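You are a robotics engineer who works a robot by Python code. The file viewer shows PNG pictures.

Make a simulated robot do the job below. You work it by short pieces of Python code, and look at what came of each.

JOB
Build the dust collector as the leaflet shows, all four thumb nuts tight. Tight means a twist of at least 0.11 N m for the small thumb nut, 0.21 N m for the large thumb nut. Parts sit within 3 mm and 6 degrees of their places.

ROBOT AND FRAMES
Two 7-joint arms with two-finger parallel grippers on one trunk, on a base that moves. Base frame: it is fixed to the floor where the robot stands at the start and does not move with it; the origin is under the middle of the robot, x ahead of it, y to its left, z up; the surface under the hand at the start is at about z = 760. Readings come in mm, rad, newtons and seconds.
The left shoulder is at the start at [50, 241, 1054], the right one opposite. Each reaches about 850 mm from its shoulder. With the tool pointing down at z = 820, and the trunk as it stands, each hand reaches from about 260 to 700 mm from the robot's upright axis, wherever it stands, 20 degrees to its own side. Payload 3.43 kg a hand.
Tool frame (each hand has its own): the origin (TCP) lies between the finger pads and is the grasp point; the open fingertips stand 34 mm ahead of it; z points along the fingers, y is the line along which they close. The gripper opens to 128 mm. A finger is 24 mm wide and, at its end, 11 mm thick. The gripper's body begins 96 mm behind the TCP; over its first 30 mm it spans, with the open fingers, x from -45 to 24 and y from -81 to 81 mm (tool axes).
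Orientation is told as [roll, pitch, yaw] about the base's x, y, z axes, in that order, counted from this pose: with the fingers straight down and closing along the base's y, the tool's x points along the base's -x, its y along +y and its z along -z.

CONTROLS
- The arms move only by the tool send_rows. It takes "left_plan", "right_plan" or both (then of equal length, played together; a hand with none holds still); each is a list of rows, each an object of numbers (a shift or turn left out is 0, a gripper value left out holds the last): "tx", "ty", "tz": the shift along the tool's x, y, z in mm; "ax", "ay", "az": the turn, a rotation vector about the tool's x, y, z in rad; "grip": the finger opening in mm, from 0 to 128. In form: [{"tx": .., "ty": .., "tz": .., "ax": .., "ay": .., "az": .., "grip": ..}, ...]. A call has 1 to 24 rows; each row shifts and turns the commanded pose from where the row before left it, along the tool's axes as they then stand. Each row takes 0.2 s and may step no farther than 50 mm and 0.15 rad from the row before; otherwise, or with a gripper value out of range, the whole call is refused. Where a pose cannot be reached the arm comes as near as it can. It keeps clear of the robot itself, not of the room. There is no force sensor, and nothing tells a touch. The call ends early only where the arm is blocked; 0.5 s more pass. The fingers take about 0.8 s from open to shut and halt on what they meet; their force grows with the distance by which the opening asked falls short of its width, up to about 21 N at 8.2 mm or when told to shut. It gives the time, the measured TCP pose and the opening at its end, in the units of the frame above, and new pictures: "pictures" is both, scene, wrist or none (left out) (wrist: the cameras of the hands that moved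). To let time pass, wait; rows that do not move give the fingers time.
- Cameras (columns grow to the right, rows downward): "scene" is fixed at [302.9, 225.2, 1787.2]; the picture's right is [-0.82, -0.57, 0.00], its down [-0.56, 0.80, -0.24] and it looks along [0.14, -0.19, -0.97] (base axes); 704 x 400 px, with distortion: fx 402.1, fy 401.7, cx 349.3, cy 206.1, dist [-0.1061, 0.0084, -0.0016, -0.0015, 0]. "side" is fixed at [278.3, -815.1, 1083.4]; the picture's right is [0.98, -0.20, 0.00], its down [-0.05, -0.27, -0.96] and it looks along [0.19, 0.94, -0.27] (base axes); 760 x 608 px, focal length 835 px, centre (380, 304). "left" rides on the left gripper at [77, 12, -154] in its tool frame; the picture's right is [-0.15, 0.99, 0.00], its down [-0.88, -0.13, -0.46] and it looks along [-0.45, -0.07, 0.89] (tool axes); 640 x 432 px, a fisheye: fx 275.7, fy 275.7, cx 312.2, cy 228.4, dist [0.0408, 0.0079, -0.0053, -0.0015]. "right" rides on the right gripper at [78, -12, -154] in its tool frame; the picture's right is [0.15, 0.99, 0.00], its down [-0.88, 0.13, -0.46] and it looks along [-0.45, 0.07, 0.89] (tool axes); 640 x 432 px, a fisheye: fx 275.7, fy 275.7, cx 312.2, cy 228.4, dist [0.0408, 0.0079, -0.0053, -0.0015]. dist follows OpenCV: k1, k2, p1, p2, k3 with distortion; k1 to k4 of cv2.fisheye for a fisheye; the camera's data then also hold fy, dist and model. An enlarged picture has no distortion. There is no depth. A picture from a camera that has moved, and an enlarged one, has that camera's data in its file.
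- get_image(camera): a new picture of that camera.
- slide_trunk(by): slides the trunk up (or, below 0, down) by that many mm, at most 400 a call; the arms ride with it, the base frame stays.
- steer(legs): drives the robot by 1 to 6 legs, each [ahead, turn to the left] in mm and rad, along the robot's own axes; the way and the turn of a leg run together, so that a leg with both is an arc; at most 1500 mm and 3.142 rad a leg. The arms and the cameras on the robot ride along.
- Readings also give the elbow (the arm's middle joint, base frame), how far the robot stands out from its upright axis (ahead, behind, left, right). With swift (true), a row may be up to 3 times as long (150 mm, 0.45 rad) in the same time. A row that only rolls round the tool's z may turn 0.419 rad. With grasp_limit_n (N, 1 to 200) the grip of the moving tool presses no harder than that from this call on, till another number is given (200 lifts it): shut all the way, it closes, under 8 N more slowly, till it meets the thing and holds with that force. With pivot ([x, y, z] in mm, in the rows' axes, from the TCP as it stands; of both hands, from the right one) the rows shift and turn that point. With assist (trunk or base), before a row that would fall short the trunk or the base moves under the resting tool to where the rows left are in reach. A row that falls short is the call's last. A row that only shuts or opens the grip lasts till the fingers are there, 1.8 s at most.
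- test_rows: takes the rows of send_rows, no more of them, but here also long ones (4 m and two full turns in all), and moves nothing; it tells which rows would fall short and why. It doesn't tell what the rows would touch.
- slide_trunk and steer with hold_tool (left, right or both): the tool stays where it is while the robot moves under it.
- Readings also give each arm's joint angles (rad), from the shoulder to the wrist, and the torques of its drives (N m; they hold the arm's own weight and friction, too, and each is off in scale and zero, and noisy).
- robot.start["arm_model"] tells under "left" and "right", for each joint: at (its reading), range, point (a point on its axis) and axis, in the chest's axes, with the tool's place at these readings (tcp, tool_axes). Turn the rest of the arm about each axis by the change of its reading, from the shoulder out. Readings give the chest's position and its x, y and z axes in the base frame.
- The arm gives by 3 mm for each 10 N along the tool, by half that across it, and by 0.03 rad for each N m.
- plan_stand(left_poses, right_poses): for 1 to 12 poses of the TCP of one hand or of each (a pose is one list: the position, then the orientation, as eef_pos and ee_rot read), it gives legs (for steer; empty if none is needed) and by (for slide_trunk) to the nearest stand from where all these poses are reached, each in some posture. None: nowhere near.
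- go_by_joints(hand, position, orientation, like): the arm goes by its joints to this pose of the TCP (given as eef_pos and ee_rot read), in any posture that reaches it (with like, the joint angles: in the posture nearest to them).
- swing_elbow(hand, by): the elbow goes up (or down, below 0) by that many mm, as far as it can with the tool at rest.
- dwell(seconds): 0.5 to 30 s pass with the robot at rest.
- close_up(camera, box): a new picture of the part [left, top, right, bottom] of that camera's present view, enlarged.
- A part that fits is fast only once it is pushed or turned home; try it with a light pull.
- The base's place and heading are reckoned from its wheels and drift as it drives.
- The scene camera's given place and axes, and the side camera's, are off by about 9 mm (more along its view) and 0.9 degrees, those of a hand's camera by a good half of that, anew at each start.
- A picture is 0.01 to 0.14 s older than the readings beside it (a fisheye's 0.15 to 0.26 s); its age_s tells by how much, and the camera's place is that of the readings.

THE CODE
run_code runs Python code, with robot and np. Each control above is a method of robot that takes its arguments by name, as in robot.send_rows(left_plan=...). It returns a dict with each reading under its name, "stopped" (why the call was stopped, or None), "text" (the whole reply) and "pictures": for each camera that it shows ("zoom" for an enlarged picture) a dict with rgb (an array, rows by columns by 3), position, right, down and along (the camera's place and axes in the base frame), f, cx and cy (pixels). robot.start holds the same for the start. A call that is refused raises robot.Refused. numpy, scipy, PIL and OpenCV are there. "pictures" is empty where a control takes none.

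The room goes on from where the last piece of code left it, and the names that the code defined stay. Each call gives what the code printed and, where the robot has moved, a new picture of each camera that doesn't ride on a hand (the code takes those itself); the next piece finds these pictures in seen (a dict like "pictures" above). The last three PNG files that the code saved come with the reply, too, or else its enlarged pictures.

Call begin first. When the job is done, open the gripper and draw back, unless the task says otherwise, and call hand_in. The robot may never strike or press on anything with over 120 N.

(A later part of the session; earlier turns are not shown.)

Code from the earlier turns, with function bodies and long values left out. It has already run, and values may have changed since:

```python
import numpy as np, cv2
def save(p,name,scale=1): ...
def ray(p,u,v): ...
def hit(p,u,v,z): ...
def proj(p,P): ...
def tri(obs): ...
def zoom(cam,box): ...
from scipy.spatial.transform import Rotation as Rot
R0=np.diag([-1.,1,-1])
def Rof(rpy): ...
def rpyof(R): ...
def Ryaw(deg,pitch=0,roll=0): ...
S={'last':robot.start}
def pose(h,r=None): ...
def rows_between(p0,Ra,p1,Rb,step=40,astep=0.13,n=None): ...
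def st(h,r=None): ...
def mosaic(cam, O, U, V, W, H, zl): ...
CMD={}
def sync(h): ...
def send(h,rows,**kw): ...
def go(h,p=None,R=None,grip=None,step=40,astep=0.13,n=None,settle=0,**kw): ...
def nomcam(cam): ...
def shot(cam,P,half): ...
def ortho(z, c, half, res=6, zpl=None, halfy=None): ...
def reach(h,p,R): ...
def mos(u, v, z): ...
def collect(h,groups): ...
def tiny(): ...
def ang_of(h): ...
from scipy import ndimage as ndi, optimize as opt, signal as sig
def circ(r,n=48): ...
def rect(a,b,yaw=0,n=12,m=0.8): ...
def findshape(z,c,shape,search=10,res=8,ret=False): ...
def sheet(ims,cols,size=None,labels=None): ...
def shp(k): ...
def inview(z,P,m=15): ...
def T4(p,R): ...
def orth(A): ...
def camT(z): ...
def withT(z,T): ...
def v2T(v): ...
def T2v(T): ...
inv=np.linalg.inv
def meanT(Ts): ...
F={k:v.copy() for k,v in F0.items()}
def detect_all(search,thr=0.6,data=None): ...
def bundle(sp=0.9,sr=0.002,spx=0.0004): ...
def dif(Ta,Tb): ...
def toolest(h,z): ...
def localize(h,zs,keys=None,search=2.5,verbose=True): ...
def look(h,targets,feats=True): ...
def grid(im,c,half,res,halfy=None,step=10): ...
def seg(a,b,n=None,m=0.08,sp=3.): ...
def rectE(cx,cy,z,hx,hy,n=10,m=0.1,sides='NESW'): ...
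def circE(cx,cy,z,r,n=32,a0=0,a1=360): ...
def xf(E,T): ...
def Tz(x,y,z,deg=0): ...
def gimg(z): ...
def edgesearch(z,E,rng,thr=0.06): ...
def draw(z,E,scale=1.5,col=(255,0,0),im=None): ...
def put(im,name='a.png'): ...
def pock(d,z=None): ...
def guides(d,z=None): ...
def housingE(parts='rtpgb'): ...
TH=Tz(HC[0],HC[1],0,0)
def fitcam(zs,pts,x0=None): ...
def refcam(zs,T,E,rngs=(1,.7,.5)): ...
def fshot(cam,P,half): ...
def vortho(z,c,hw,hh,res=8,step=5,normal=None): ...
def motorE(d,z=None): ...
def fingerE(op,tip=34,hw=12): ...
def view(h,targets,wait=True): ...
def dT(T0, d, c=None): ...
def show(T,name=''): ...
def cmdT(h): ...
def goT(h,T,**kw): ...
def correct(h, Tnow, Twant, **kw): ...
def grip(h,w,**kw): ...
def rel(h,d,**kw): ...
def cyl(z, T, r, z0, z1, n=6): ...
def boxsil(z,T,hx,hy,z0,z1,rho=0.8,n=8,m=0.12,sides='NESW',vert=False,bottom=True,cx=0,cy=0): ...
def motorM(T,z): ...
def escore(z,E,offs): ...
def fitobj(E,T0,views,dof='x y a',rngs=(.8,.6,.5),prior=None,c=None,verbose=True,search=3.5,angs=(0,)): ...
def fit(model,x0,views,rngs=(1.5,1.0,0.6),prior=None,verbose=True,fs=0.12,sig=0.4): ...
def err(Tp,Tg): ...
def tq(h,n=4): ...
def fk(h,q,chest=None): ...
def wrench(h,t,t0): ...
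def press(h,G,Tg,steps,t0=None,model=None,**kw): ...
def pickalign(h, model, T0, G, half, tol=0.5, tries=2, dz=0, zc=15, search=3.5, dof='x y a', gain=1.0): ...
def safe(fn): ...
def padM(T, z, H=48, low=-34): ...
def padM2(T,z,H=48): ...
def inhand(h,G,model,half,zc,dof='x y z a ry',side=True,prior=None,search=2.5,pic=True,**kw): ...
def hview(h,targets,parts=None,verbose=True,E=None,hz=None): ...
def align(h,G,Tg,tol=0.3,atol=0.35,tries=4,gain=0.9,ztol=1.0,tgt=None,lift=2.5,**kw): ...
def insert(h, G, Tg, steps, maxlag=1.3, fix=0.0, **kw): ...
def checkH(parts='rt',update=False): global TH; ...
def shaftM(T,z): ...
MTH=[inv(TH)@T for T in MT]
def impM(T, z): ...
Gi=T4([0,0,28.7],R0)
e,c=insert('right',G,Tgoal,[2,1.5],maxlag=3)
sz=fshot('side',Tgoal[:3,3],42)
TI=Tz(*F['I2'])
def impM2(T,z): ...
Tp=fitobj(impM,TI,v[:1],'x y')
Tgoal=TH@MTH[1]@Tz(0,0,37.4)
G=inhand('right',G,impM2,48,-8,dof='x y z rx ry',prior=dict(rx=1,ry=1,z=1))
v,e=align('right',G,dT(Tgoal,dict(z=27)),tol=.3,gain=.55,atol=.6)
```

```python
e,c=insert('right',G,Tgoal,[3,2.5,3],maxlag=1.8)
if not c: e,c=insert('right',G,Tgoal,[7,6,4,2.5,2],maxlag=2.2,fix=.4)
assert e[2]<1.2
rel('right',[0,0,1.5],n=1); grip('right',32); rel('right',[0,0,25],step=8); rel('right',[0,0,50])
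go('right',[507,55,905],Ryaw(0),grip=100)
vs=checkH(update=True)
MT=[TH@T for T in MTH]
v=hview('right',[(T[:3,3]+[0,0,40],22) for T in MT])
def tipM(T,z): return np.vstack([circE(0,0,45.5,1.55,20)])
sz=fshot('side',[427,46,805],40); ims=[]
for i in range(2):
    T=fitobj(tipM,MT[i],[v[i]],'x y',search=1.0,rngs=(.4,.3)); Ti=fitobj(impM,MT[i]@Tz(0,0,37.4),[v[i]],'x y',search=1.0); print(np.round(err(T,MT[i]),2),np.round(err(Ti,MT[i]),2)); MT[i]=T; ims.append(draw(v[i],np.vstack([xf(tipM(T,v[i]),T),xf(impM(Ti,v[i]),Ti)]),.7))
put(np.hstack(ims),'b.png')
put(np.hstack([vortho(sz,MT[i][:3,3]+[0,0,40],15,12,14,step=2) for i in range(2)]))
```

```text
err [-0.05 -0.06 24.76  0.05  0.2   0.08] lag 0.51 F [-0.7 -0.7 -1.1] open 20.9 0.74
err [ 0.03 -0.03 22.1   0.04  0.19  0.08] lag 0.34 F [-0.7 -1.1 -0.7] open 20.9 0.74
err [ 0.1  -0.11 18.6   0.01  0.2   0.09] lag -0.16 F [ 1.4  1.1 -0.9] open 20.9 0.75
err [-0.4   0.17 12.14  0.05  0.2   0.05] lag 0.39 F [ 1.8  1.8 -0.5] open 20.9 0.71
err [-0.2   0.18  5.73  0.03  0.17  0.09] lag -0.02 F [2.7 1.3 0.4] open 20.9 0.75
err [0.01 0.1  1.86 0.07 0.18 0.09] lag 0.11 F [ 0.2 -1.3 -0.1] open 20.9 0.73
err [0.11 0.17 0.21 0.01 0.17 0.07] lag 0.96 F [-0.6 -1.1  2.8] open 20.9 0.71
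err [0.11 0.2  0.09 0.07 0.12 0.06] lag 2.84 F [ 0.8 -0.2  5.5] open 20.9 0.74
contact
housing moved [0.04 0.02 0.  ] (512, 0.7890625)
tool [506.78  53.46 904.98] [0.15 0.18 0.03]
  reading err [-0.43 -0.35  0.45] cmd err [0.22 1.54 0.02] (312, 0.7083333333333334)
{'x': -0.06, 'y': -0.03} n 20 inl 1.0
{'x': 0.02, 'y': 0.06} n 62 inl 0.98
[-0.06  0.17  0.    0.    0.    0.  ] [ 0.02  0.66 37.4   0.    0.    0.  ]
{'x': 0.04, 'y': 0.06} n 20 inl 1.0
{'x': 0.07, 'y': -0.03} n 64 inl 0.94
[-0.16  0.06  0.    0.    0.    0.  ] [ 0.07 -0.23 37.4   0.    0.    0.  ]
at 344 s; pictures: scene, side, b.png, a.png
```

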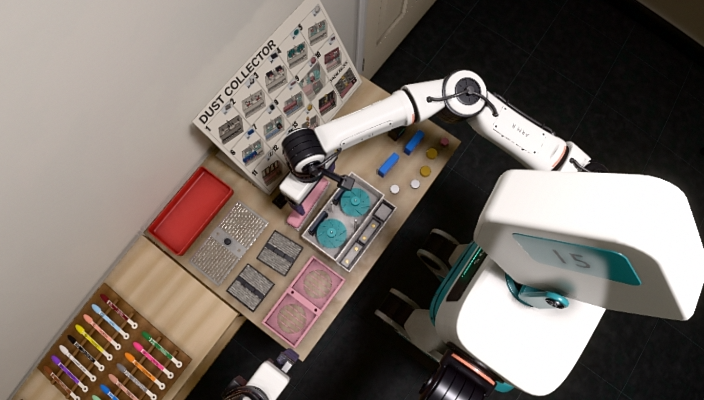

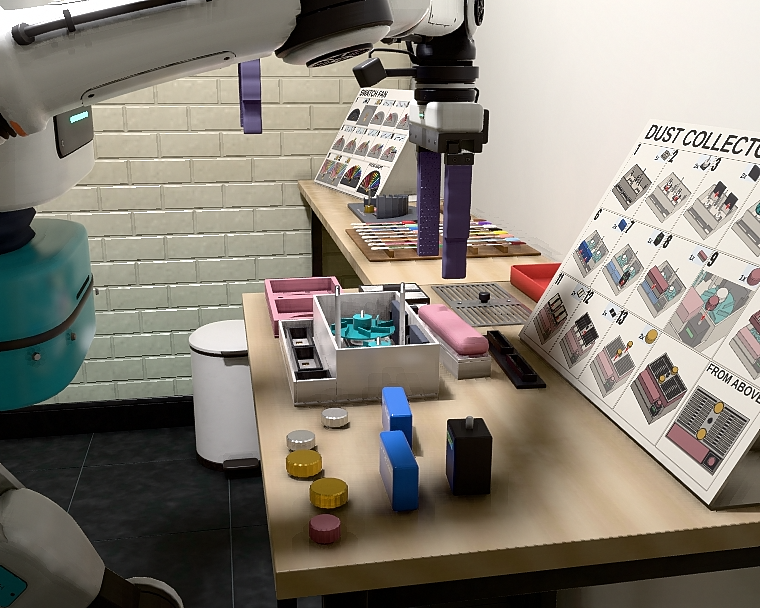

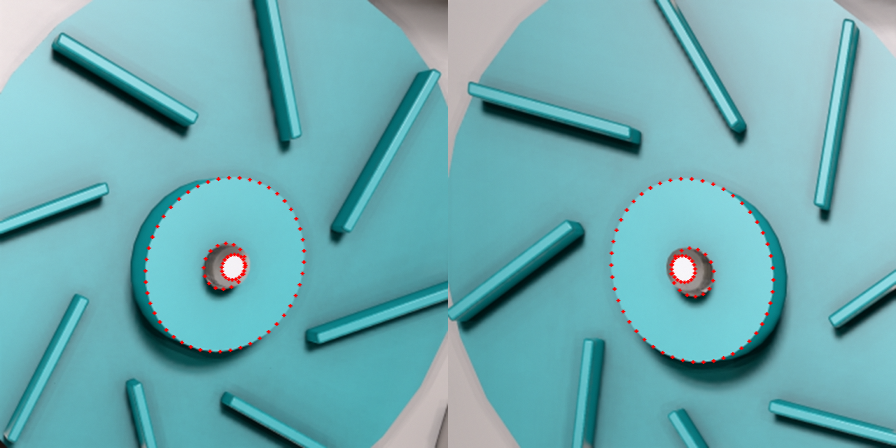

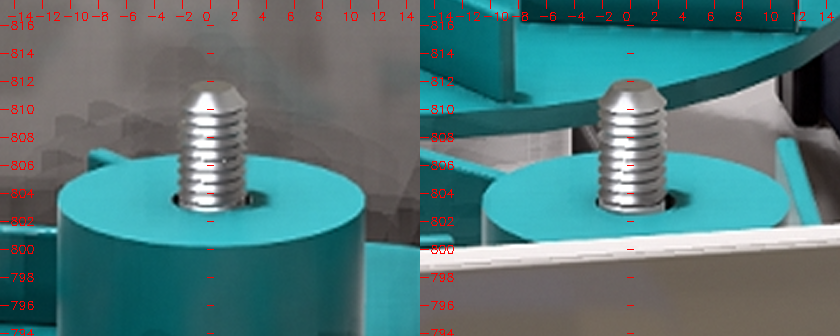

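```python
MTH=[inv(TH)@T for T in MT]
def nutM(r):
    return lambda T,z: circE(0,0,0,r,64)
n1=nutM(11.55)
TN=Tz(*F['N1']); Gn=T4([0,0,25.2],R0)   # nut top 8.8 mm behind the fingertips
go('right',[TN[0,3],TN[1,3],905],Ryaw(0),grip=38); go('right',[TN[0,3],TN[1,3],812],step=25)
v,Tp=pickalign('right',n1,TN,Gn,24,dz=15.5,tries=1,zc=0,dof='x y',gain=.8,search=2.5)
rel('right',[0,0,-15.5],step=5)
v,Tp=pickalign('right',n1,TN,Gn,24,tries=2,zc=0,dof='x y',gain=.6,tol=.5,search=2.5)
print(grip('right',0))
v=hview('right',[(TN[:3,3],24)]); Tp=fitobj(n1,TN,v[:1],'x y',search=2); G=inv(S['Tt'])@Tp; show(G,'in tool')
sz=fshot('side',TN[:3,3],30)
put(np.hstack([draw(v[0],xf(n1(Tp,0),Tp),.95),draw(sz,xf(fingerE(25),S['Tt']),1)]))
```

```text
pick err [-0.46 -2.27  0.4  -0.16  0.03  0.19] part [1.17 0.47 0.  ] 64 1.0
 pick err [ 0.36 -0.62  0.54 -0.18 -0.03  0.19] part [0.29 0.6  0.  ] 64 1.0
 pick err [ 0.1  -0.22  0.24 -0.14 -0.03  0.22] part [ 0.58 -0.01  0.  ] 64 1.0
24.6
tool [367.45 -99.38 796.01] [-0.12 -0.02  0.21]
  reading err [ 0.16 -0.37  0.68] cmd err [-0.15  1.67  0.45] (343, 0.673469387755102)
{'x': -0.01, 'y': -0.04} n 62 inl 0.97
in tool [ 0.34  0.07 24.75] [-0.12  0.02  0.21]
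at 351 s; pictures: scene, side, a.png
```

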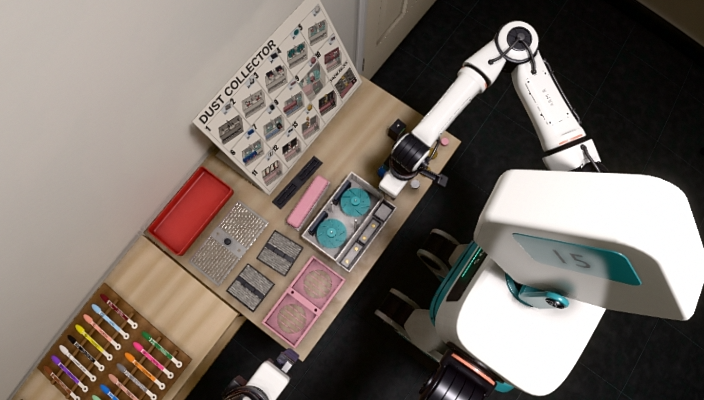

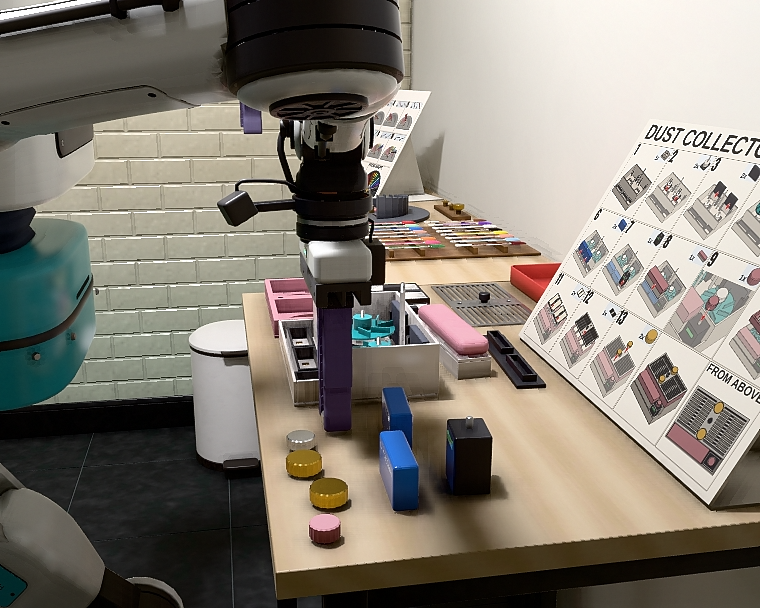

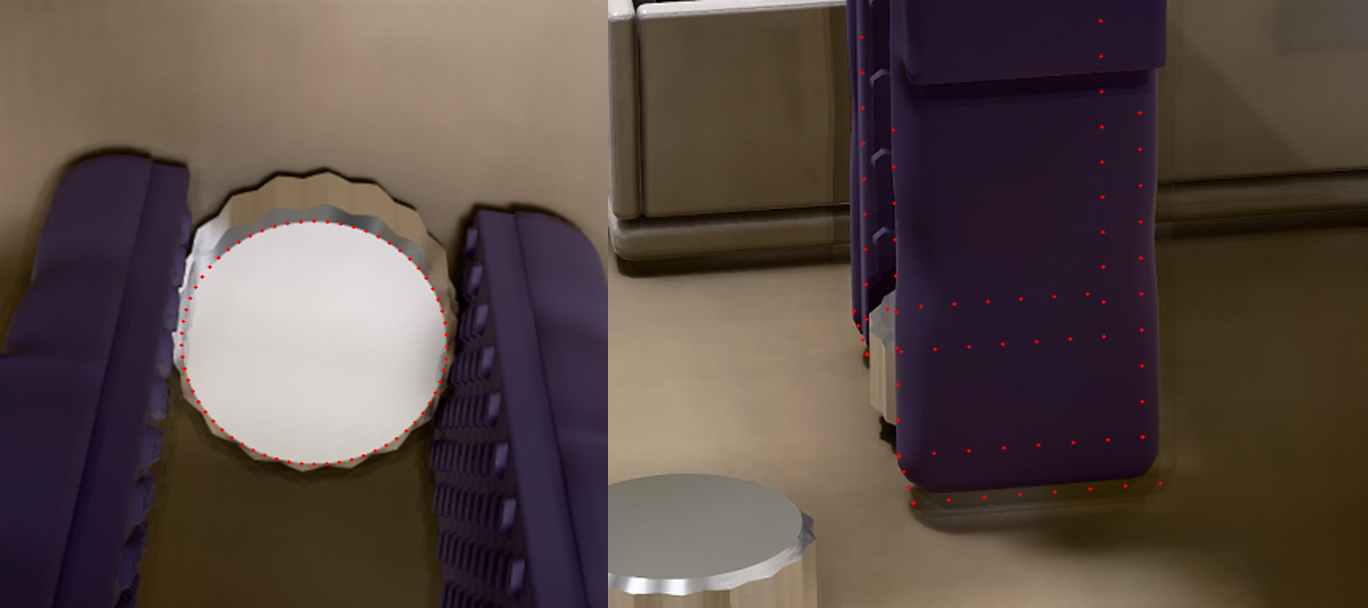

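```python
rel('right',[0,0,15],step=8); rel('right',[0,0,95])
def nutgoal(i,yaw,z=815.4): 
    p=(TH@MTH[i])[:3,3]; return Tz(p[0],p[1],z,yaw)
Tgoal=nutgoal(0,45)
print(reach('right',(dT(Tgoal,dict(z=65))@inv(G))[:3,3],Ryaw(45)))
goT('right',dT(Tgoal,dict(z=65))@inv(G))
goT('right',dT(Tgoal,dict(z=16))@inv(G),step=15)
G=inhand('right',G,n1,24,0,dof='x y z',side=False,prior=dict(z=.5),pic=False); show(G)
v,e=align('right',G,dT(Tgoal,dict(z=11)),tol=.25,gain=.55,atol=.4,tries=5); st('right')
Tp=S['Tt']@G; sz=fshot('side',Tgoal[:3,3],22)
put(vortho(sz,Tgoal[:3,3]+[0,0,2],22,18,14,step=2))
```

```text
every row is in reach
{'x': 0.12, 'y': -0.06, 'z': -0.02} n 62 inl 0.84
in hand change [ 0.02  0.04 -0.02  0.    0.    0.  ]
part [427.02  94.38 830.97] [-0.01  0.16 45.  ]
 [ 0.29  0.08 24.77] [-0.12  0.02  0.21]
 err [ 0.31 -2.57  4.84 -0.12  0.1  -0.01] 329 0.75
 err [-0.59  0.63  0.11 -0.16  0.08 -0.01] 320 0.74
 err [ 0.77  0.31  0.16 -0.07  0.09 -0.01] 325 0.7
 err [-0.4   0.84  0.13 -0.1   0.09 -0.  ] 319 0.74
 err [ 0.08 -0.06  0.57 -0.1   0.1  -0.01] 319 0.75
right t 364.0 pos [426.5  98.7 851.6] rpy [-0.1  0.2 45.1] open 24.6 q [ 1.77 -0.09 -1.7   1.31 -1.34  1.48 -2.55] chest z 1052.9
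at 364 s; pictures: scene, side, a.png
```

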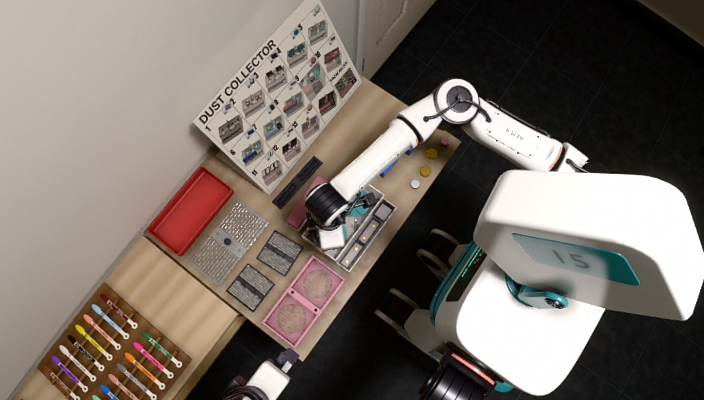

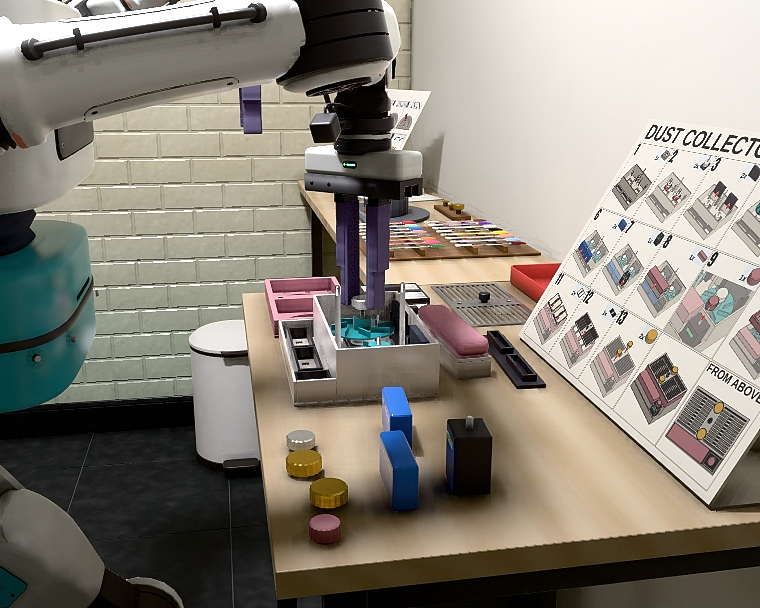

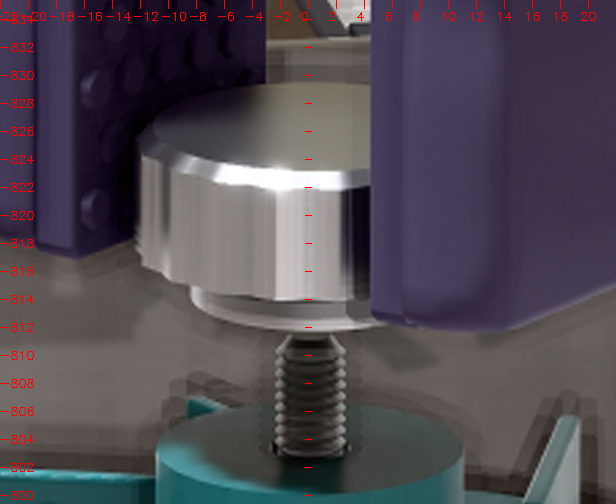

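```python
e,c=insert('right',G,Tgoal,[2.5,1.5,1.5,1.5,1.5],maxlag=1.5)
sz=fshot('side',Tgoal[:3,3],22)
put(vortho(sz,Tgoal[:3,3]+[0,0,2],22,18,14,step=2))
```

```text
err [-0.4  -0.18  9.32 -0.13  0.1  -0.  ] lag 0.25 F [-0.4 -1.   0.3] open 24.6 0.74
err [-0.35 -0.09  7.79 -0.16  0.1  -0.02] lag 0.22 F [ 2.5  1.6 -0.5] open 24.6 0.73
err [-0.34 -0.08  6.45 -0.12  0.07  0.  ] lag 0.38 F [ 1.3 -0.2 -0.6] open 24.6 0.74
err [-0.23  0.02  4.9  -0.15  0.12 -0.02] lag 0.33 F [-2.2 -3.   0. ] open 24.6 0.74
err [-0.29  0.02  3.89 -0.13  0.08 -0.01] lag 0.82 F [ 2.4  1.4 -0.1] open 24.6 0.7
at 373 s; pictures: scene, side, a.png
```

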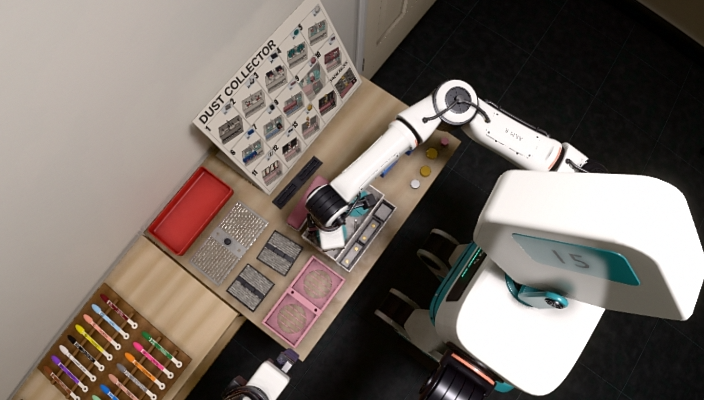

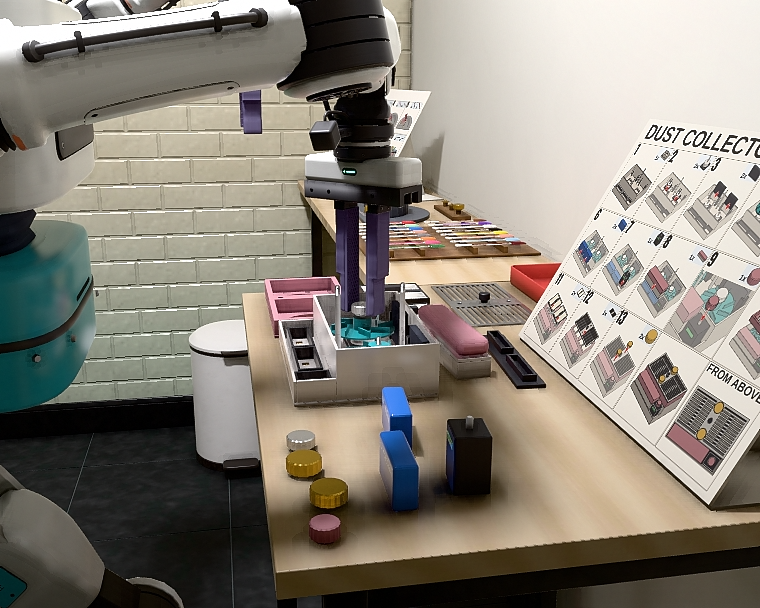

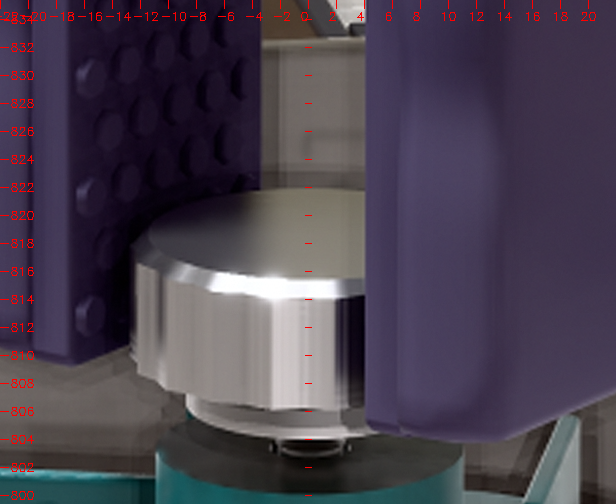

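```python
e,c=insert('right',G,Tgoal,[1.2],maxlag=1.5)
def turn(h,deg,piv,dz=0,astep=0.2,**kw):
    # turn clockwise (seen from above) by deg about the upright through piv (tool-frame point), sinking dz
    p0,Ra=CMD[h]; c=p0+Ra@np.array(piv,float); n=max(1,int(np.ceil(abs(np.radians(deg))/min(astep,0.145)))); rows=[]; p,R=p0,Ra
    for i in range(1,n+1):
        Q=Rot.from_euler('z',-deg*i/n,degrees=True).as_matrix(); pn=c+Q@(p0-c)+[0,0,-dz*i/n]; Rn=Q@Ra
        rows+=rows_between(p,R,pn,Rn,n=1); p,R=pn,Rn
    r=send(h,rows,**kw)
    if S['ok']: CMD[h]=(p,R)
    else: sync(h)
    return r
def yawof(T): return np.degrees(np.arctan2(-T[1,0],-T[0,0]))
def nutstate(h,G,Tg,model=None,n=2,**kw):
    t=tq(h,n); v=hview(h,[((cmdT(h)@G)[:3,3],24)],verbose=False,**kw); Tp=S['Tt']@G; e=err(Tp,Tg)
    ylag=(yawof(S['Tt'])-yawof(cmdT(h))+180)%360-180
    s=''
    if model is not None:
        Tn=fitobj(model,Tp,v[:1],'x y',search=2,verbose=False); s='seen dxy '+str(np.round(err(Tn,Tp)[:2],2))
    print('yaw',round(yawof(S['Tt']),1),'err',np.round(e[:3],2),'lag',np.round(S['Tt'][:3,3]-CMD[h][0],2),'yawlag',round(ylag,2),'t7',round(t[6],3),'q7',S['last'][h+'_joint angles'][6],'open',S['last'][h+'_opening'],s,round(S['fit'][1],2))
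    return e,ylag,t[6]
nutstate('right',G,Tgoal,n1)
for k in range(4):
    turn('right',45,G[:3,3],dz=0.15); e,yl,t7=nutstate('right',G,Tgoal,n1)
    if abs(yl)>1.2: break
sz=fshot('side',Tgoal[:3,3],22)
put(vortho(sz,Tgoal[:3,3]+[0,0,2],22,18,14,step=2))
```

```text
err [-0.22  0.    2.76 -0.13  0.1  -0.01] lag 0.89 F [ 0.5 -1.5 -0.2] open 24.6 0.72
yaw 45.2 err [-0.22  0.02  2.75] lag [-0.01 -1.56  1.53] yawlag -0.01 t7 0.06 q7 -2.548 open 24.6 seen dxy [-0. -0.] 0.84
yaw 0.4 err [-0.18  0.15  2.66] lag [-0.09 -1.35  1.6 ] yawlag 0.18 t7 0.07 q7 -1.77 open 24.6 seen dxy [-0.01 -0.02] 0.86
yaw -44.7 err [-0.05 -0.13  2.16] lag [ 0.13 -1.73  1.24] yawlag 0.11 t7 0.06 q7 -1.0 open 24.6 seen dxy [-0.02  0.  ] 0.85
yaw -89.7 err [ 0.18 -0.17  2.3 ] lag [ 0.44 -1.9   1.53] yawlag 0.14 t7 -0.005 q7 -0.236 open 24.6 seen dxy [-0.01  0.05] 0.98
yaw -134.6 err [0.8  0.02 2.58] lag [ 1.04 -1.61  1.97] yawlag 0.2 t7 0.05 q7 0.518 open 24.6 seen dxy [0.03 0.01] 0.97
at 389 s; pictures: scene, side, a.png
```

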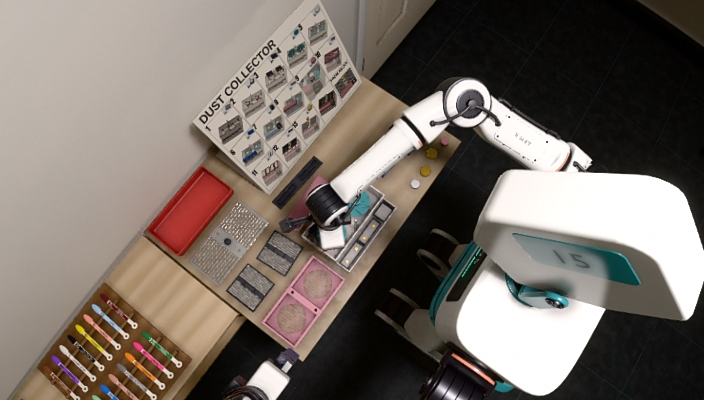

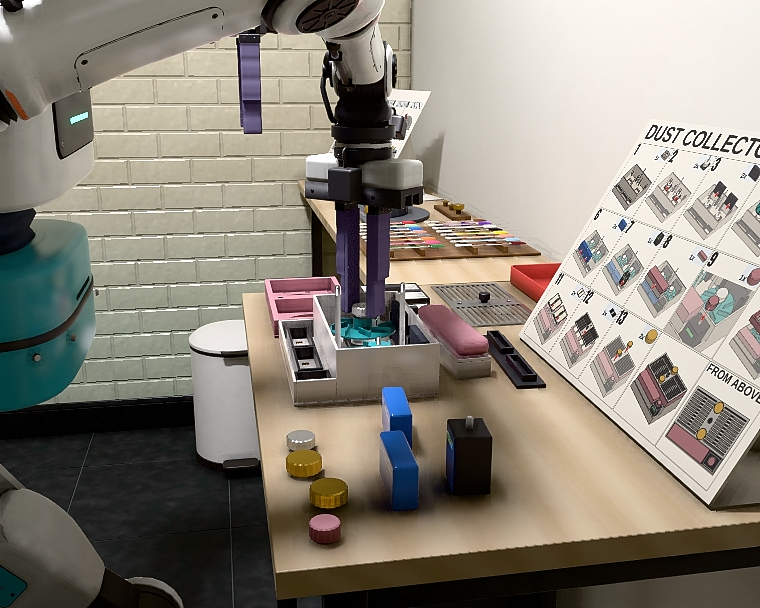

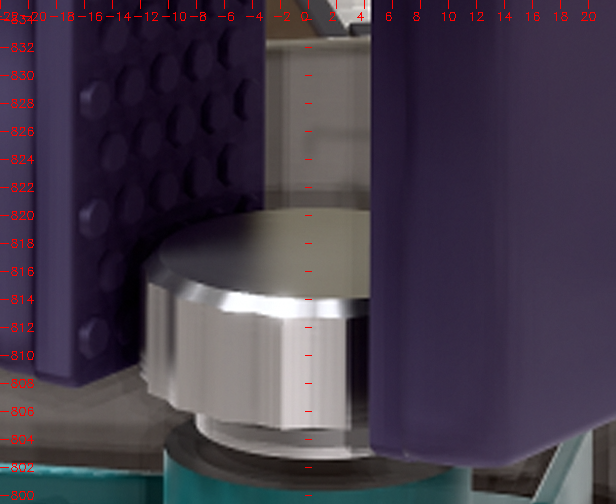

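```python
S['lag0']=S['Tt'][2,3]-CMD['right'][0][2]
rel('right',[-0.3,0,0],n=1)
e,c=insert('right',G,Tgoal,[1.0],maxlag=1.5)
for k in range(3):
    turn('right',45,G[:3,3],dz=0.15); e,yl,t7=nutstate('right',G,Tgoal,n1)
    if abs(yl)>1.2 or abs(t7-0.05)>0.15: break
sz=fshot('side',Tgoal[:3,3],22)
put(vortho(sz,Tgoal[:3,3]+[0,0,2],22,18,14,step=2))
```

```text
err [   0.36   -0.      2.34   -0.12   -0.05 -179.82] lag 0.76 F [1.1 4.5 2.2] open 24.6 0.73
yaw 179.9 err [ 0.32 -0.22  2.31] lag [ 0.76 -1.88  2.85] yawlag -0.35 t7 0.055 q7 1.281 open 24.6 seen dxy [0.   0.01] 0.98
yaw 135.0 err [ 0.17 -0.24  2.1 ] lag [ 0.59 -1.84  2.79] yawlag -0.21 t7 0.05 q7 2.028 open 24.6 seen dxy [0.   0.01] 0.93
yaw 89.8 err [ 0.17 -0.34  1.97] lag [ 0.62 -2.02  2.8 ] yawlag -0.4 t7 0.08 q7 2.772 open 24.6 seen dxy [ 0.   -0.04] 0.95
at 401 s; pictures: scene, side, a.png
```

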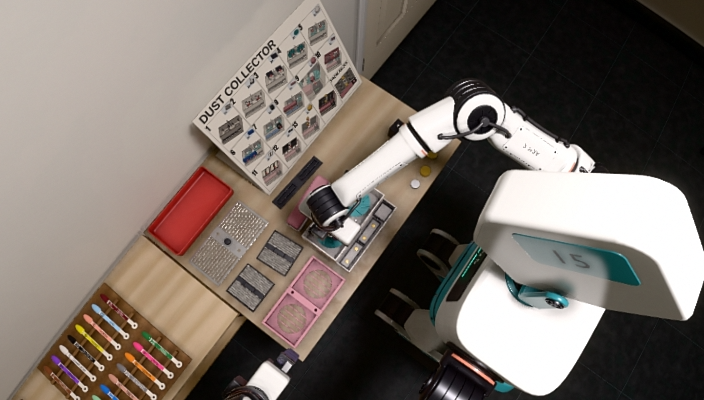

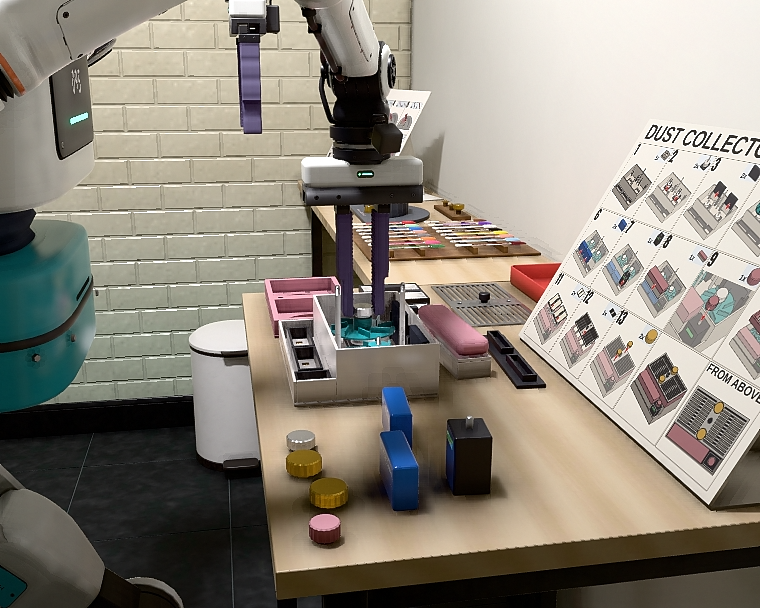

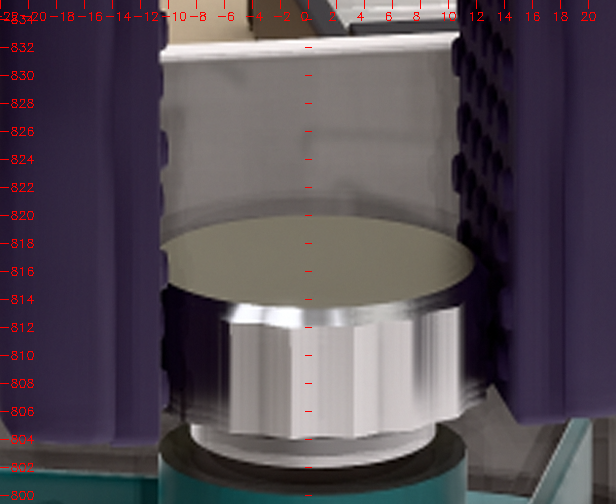

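```python
def nutz(c,r,z0):
    sz=fshot('side',[c[0],c[1],z0],20); T=fitobj(nutM(r),Tz(c[0],c[1],z0),[sz],'x z',search=0,rngs=(1.2,.8,.5,.4),verbose=False); return np.round(T[:3,3],2),S['fit']
def regrip(h,Tg,r,yaw,zoff,opn,**kw):
    grip(h,opn)
    cur=S['cyaw']; turn(h,cur-yaw,[0,0,0]); S['cyaw']=yaw
    for i in range(3):
        v=hview(h,[(Tg[:3,3],24)],verbose=False,**kw); Tn=fitobj(nutM(r),Tg,v[:1],'x y',search=2,verbose=False); e=S['Tt'][:3,3]-Tn[:3,3]-[0,0,zoff]
        print('  centre err',np.round(e,2),'nut',np.round(err(Tn,Tg)[:2],2),round(S['fit'][1],2))
        if np.abs(e[:2]).max()<0.4 or i==2: break
        rel(h,-0.6*e+[0,0,1.5],n=1); rel(h,[0,0,-1.5],n=1)
    G=inv(S['Tt'])@Tz(*Tn[:3,3],yaw); G[1,3]=0
    print('  grip',grip(h,0)); return G
print(nutz(Tgoal[:3,3],11.55,816.7))
rel('right',[0,0,1.2],n=1); S['cyaw']=-270
G=regrip('right',nutgoal(0,45,816.7),11.55,50,25,33)
rel('right',[0,0,-0.4],n=1)
def stroke(h,G,Tg,degs,model,t70=0.055,lim=0.09,pitch=1.0,**kw):
    for d in degs:
        turn(h,d,G[:3,3],dz=pitch*d/360); S['cyaw']-=d; t=tq(h,2)[6]
        print('  yaw',S['cyaw'],'t7',round(t,3),end=';')
        if abs(t-t70)>lim:
            t=tq(h,3)[6]; print(' again',round(t,3),end=';')
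            if abs(t-t70)>lim: print(); nutstate(h,G,Tg,model,**kw); return True
    print(); nutstate(h,G,Tg,model,**kw); return False
stroke('right',G,Tgoal,[80,60,45,45,30,30,30],n1)
print(nutz(Tgoal[:3,3],11.55,816))
sz=fshot('side',Tgoal[:3,3],22)
put(vortho(sz,Tgoal[:3,3]+[0,0,-4],22,12,14,step=2))
```

```text
(array([427.27,  96.93, 816.75]), (58, 0.9655172413793104))
  centre err [-0.03 -0.22  1.19] nut [ 0.24 -0.04] 0.89
  grip 24.1
  yaw -30 t7 0.03;  yaw -90 t7 0.055;  yaw -135 t7 0.035;  yaw -180 t7 0.02;  yaw -210 t7 0.04;  yaw -240 t7 0.03;  yaw -270 t7 0.045;
yaw 90.5 err [ 0.33 -0.15  0.53] lag [ 0.63 -2.25  2.87] yawlag 0.3 t7 0.02 q7 2.773 open 24.1 seen dxy [-0.12 -0.01] 0.95
(array([427.32,  96.93, 816.04]), (58, 0.9482758620689655))
at 431 s; pictures: scene, side, a.png
```

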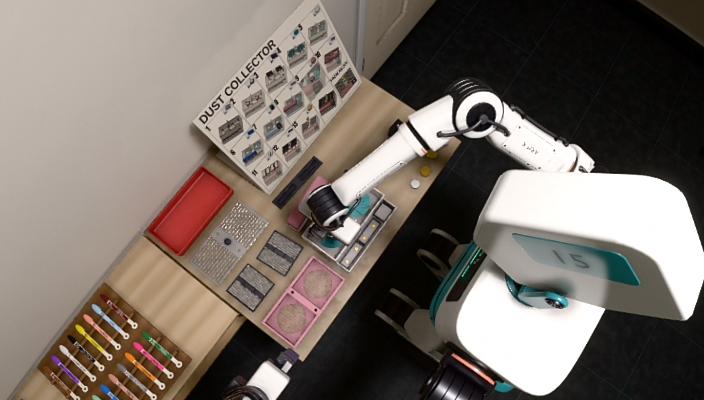

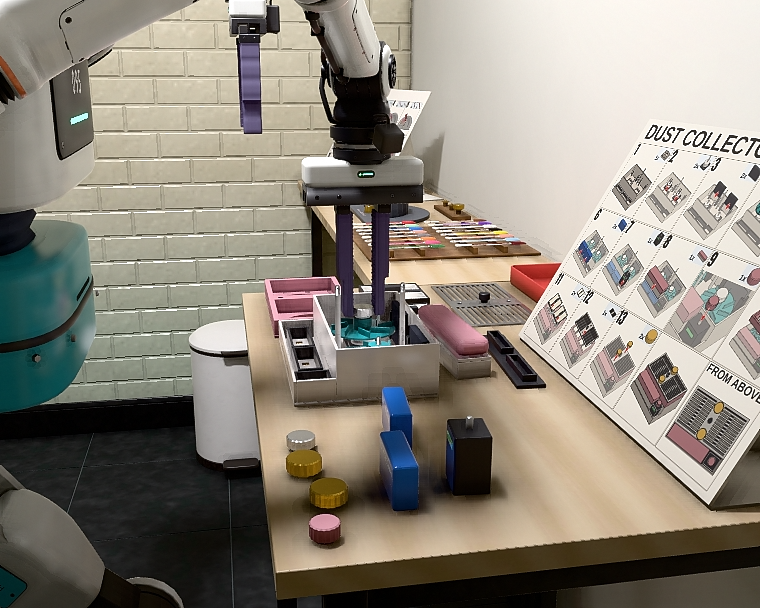

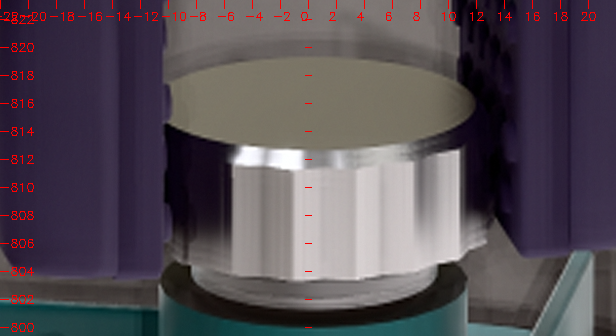

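```python
rel('right',[0,0,0.5],n=1)
G=regrip('right',nutgoal(0,45,816.0),11.55,50,25.3,33)
rel('right',[0,0,-0.4],n=1)
print('base',tq('right',6)[6])
stroke('right',G,Tgoal,[60,40,30]+[15]*12,n1,t70=0.04,lim=0.07,pitch=.8)
print(nutz(Tgoal[:3,3],11.55,815.5))
sz=fshot('side',Tgoal[:3,3],22)
put(vortho(sz,Tgoal[:3,3]+[0,0,-4],22,12,14,step=2))
```

```text
centre err [-0.43 -0.02  1.49] nut [ 0.32 -0.14] 0.89
  centre err [-0.46  0.07  0.53] nut [ 0.33 -0.14] 0.92
  centre err [-0.09 -0.38  0.58] nut [ 0.33 -0.13] 0.9
  grip 23.9
base 0.049999999999999996
  yaw -10 t7 0.025;  yaw -50 t7 0.055;  yaw -80 t7 0.125; again 0.083;  yaw -95 t7 0.02;  yaw -110 t7 0.06;  yaw -125 t7 0.03;  yaw -140 t7 0.02;  yaw -155 t7 0.04;  yaw -170 t7 0.04;  yaw -185 t7 0.025;  yaw -200 t7 0.03;  yaw -215 t7 -0.01;  yaw -230 t7 0.01;  yaw -245 t7 0.01;  yaw -260 t7 0.055;
yaw 100.7 err [ 0.39 -0.14 -0.21] lag [-0.04 -2.23  3.62] yawlag 0.51 t7 0.04 q7 2.62 open 23.9 seen dxy [-0.14  0.05] 1.0
(array([427.44,  96.93, 815.4 ]), (43, 0.9534883720930233))
at 480 s; pictures: scene, side, a.png
```

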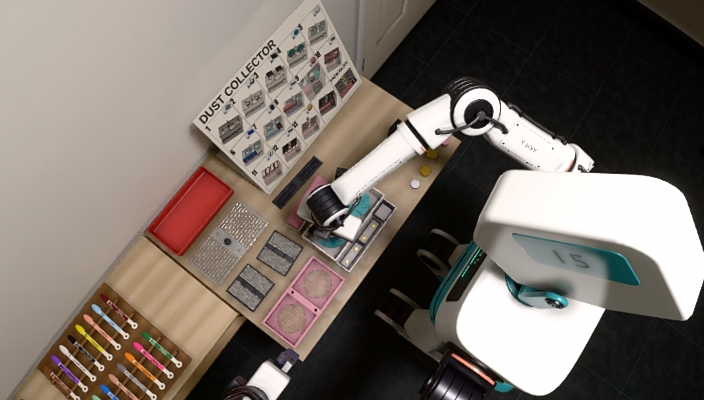

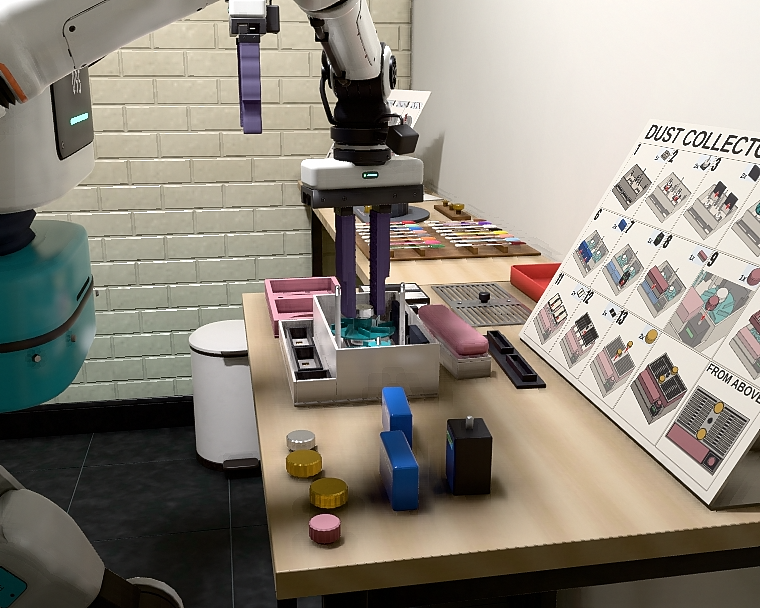

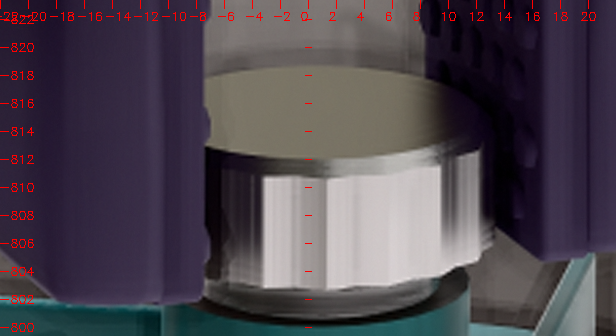

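```python
G=regrip('right',nutgoal(0,45,815.4),11.55,50,25.3,33)
print('base',tq('right',6)[6],'lag',np.round(S['Tt'][:3,3]-CMD['right'][0],2))
stroke('right',G,Tgoal,[10]*20,n1,t70=0.04,lim=0.07,pitch=.8)
print(nutz(Tgoal[:3,3],11.55,815.3))
sz=fshot('side',Tgoal[:3,3],22)
put(vortho(sz,Tgoal[:3,3]+[0,0,-4],22,12,14,step=2))
```

```text
centre err [0.02 0.1  0.47] nut [ 0.41 -0.15] 0.84
  grip 24.3
base 0.05000000000000001 lag [-0.05 -1.72  3.72]
  yaw 40 t7 0.09;  yaw 30 t7 0.06;  yaw 20 t7 0.045;  yaw 10 t7 0.005;  yaw 0 t7 0.035;  yaw -10 t7 0.05;  yaw -20 t7 0.07;  yaw -30 t7 0.055;  yaw -40 t7 0.06;  yaw -50 t7 0.095;  yaw -60 t7 0.09;  yaw -70 t7 0.08;  yaw -80 t7 0.08;  yaw -90 t7 0.085;  yaw -100 t7 0.085;  yaw -110 t7 0.015;  yaw -120 t7 0.09;  yaw -130 t7 0.085;  yaw -140 t7 0.09;  yaw -150 t7 0.13; again 0.04;
yaw -149.1 err [ 0.98  0.14 -0.08] lag [ 0.54 -1.47  4.08] yawlag 0.73 t7 0.075 q7 0.799 open 23.1 seen dxy [-0.8 -0.6] 0.95
(array([427.37,  96.93, 815.1 ]), (29, 0.9655172413793104))
at 531 s; pictures: scene, side, a.png
```

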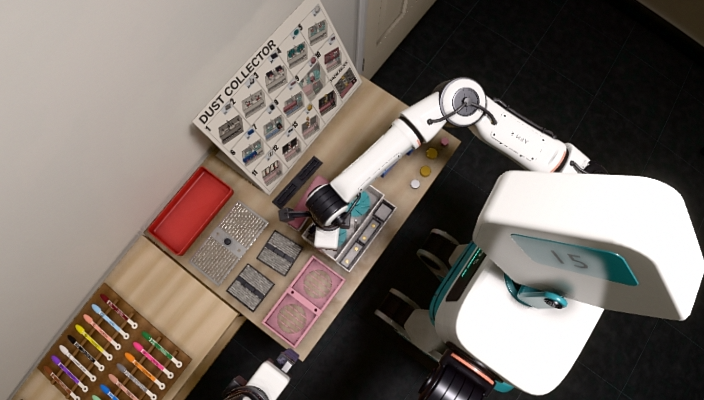

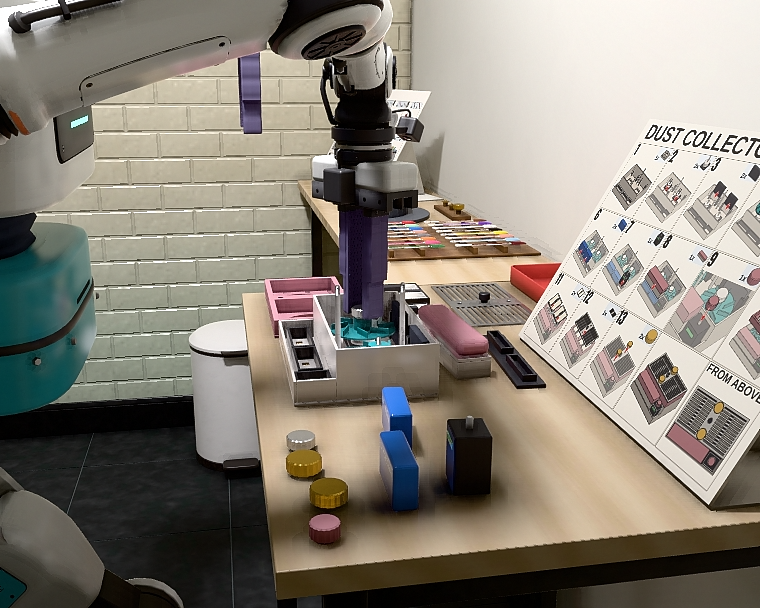

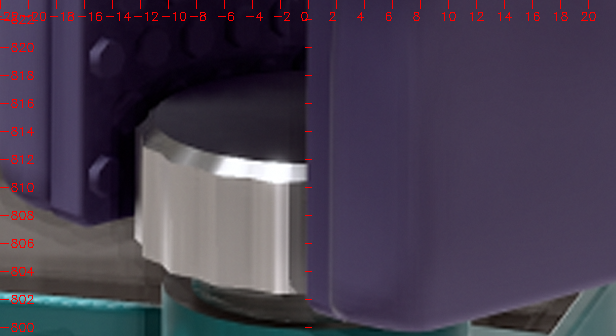

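```python
def knurl(h,Tg,r,rk,**kw):
    v=hview(h,[(Tg[:3,3],18)],verbose=False,**kw); Tn=fitobj(nutM(r),Tg,v[:1],'x y',search=2.5,verbose=False)
    return ortho(v[0],Tn[:3,3]+[0,0,-1],rk+4,9),Tn
ims=[];lab=[]
Tg=nutgoal(0,0,815.1)
for k in range(4):
    im,Tn=knurl('right',Tg,11.55,13); ims.append(im); t=tq('right',4)[6]; lab.append('%.1f'%yawof(S['Tt']))
    print(lab[-1],'t7',round(t,3),'yawlag',round((yawof(S['Tt'])-yawof(cmdT('right'))+180)%360-180,2),S['last']['right_opening'],np.round((inv(S['Tt'])@Tn)[:3,3],2))
    if k<3: turn('right',5,G[:3,3]); S['cyaw']-=5
put(sheet(ims,4,None,lab))
```

```text
-149.1 t7 0.095 yawlag 0.72 23.1 [-0.97  0.11 25.99]
-154.1 t7 0.082 yawlag 0.74 23.2 [-0.92  0.11 25.89]
-159.1 t7 0.12 yawlag 0.68 23.2 [-0.88  0.11 26.09]
-164.1 t7 0.098 yawlag 0.74 23.5 [-0.82  0.11 25.89]
at 542 s; pictures: scene, side, a.png
```

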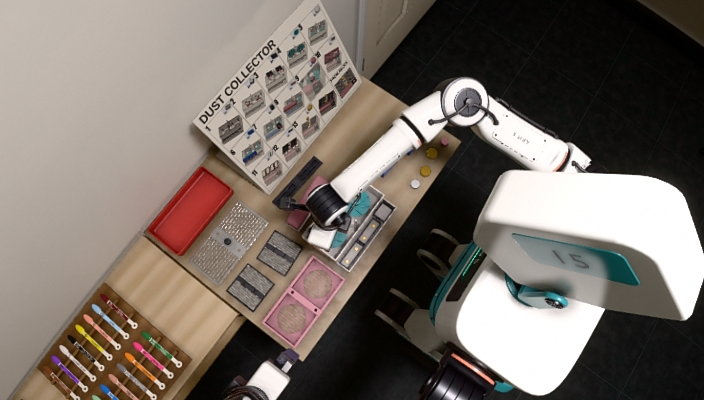

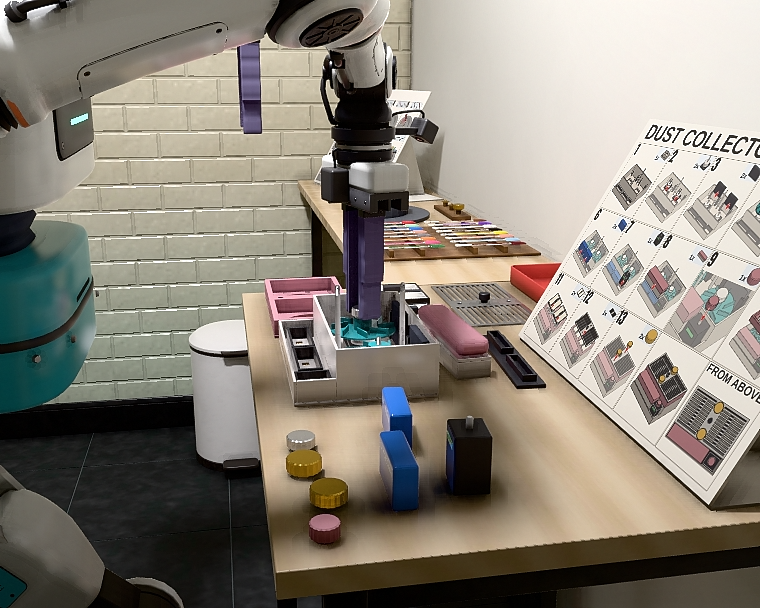

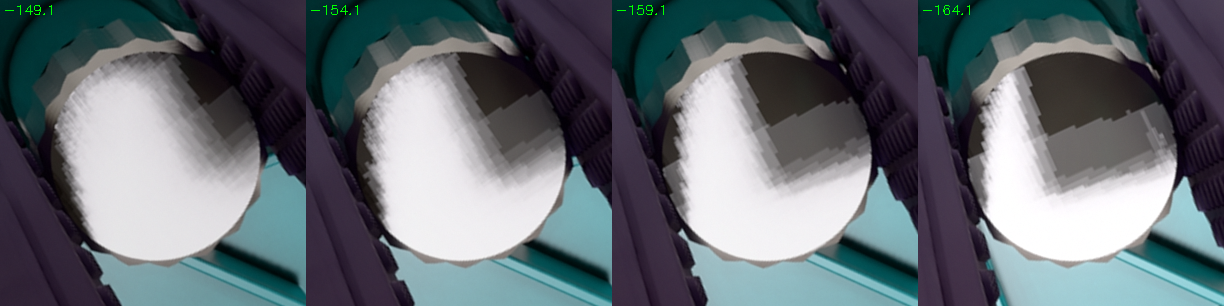

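```python
def polar(im,res=9,r0=10.5,r1=14.5,n=720):
    c=im.shape[0]/2-.5; a=np.arange(n)*2*np.pi/n; r=np.arange(r0,r1,1/res/2)
    # angle counts anticlockwise seen from above, from +x
    return cv2.remap(im,(c-np.outer(r,np.sin(a))*res).astype(np.float32),(c-np.outer(r,np.cos(a))*res).astype(np.float32),cv2.INTER_LINEAR)
ps=[polar(im) for im in ims]
put(cv2.resize(np.vstack(ps),None,fx=2,fy=1))
def phase(im,yaw,rk=12.5,N=None):
    p=polar(im,r0=rk-.35,r1=rk+.35).astype(float).mean(0); a=np.arange(720)*.5
    w=np.clip(np.cos(np.radians(a-yaw))**2-0.6,0,1); out=[]
    hp=p-ndi.gaussian_filter1d(p,20,axis=0,mode='wrap'); g=hp.mean(1)
    for n in ([N] if N else range(12,25)):
        for side in (1,-1):
            ww=w*(np.cos(np.radians(a-yaw))*side>0); c=(g*ww*np.exp(-1j*n*np.radians(a))).sum()/ww.sum(); out.append((n,side,round(abs(c),1),round(-np.degrees(np.angle(c))/n,1)))
    return out
print(phase(ims[0],-149))
for im,l in zip(ims,lab): print(l,phase(im,float(l),N=18))
```

```text
[(12, 1, np.float64(6.6), np.float64(-10.2)), (12, -1, np.float64(1.2), np.float64(0.2)), (13, 1, np.float64(6.5), np.float64(6.8)), (13, -1, np.float64(2.6), np.float64(1.0)), (14, 1, np.float64(6.1), np.float64(-4.5)), (14, -1, np.float64(4.3), np.float64(2.3)), (15, 1, np.float64(5.5), np.float64(9.6)), (15, -1, np.float64(6.3), np.float64(3.7)), (16, 1, np.float64(4.9), np.float64(-0.7)), (16, -1, np.float64(8.2), np.float64(5.1)), (17, 1, np.float64(4.2), np.float64(-9.6)), (17, -1, np.float64(9.8), np.float64(6.5)), (18, 1, np.float64(3.6), np.float64(2.7)), (18, -1, np.float64(10.8), np.float64(7.7)), (19, 1, np.float64(3.0), np.float64(-4.7)), (19, -1, np.float64(11.0), np.float64(8.8)), (20, 1, np.float64(2.7), np.float64(7.3)), (20, -1, np.float64(10.3), np.float64(-8.1)),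 (21, 1, np.float64(3.3), np.float64(1.1)), (21, -1, np.float64(9.0), np.float64(-6.3)), (22, 1, np.float64(4.4), np.float64(-4.9)), (22, -1, np.float64(7.1), np.float64(-4.6)), (23, 1, np.float64(5.6), np.float64(4.9)), (23, -1, np.float64(5.1), np.float64(-3.1)), (24, 1, np.float64(6.6), np.float64(-1.3)), (24, -1, np.float64(3.2), np.float64(-1.7))]
-149.1 [(18, 1, np.float64(3.6), np.float64(2.7)), (18, -1, np.float64(10.8), np.float64(7.7))]
-154.1 [(18, 1, np.float64(4.1), np.float64(10.0)), (18, -1, np.float64(10.7), np.float64(3.1))]
-159.1 [(18, 1, np.float64(3.5), np.float64(8.9)), (18, -1, np.float64(9.5), np.float64(-1.3))]
-164.1 [(18, 1, np.float64(5.9), np.float64(7.9)), (18, -1, np.float64(9.8), np.float64(-1.9))]
at 542 s; pictures: a.png
```

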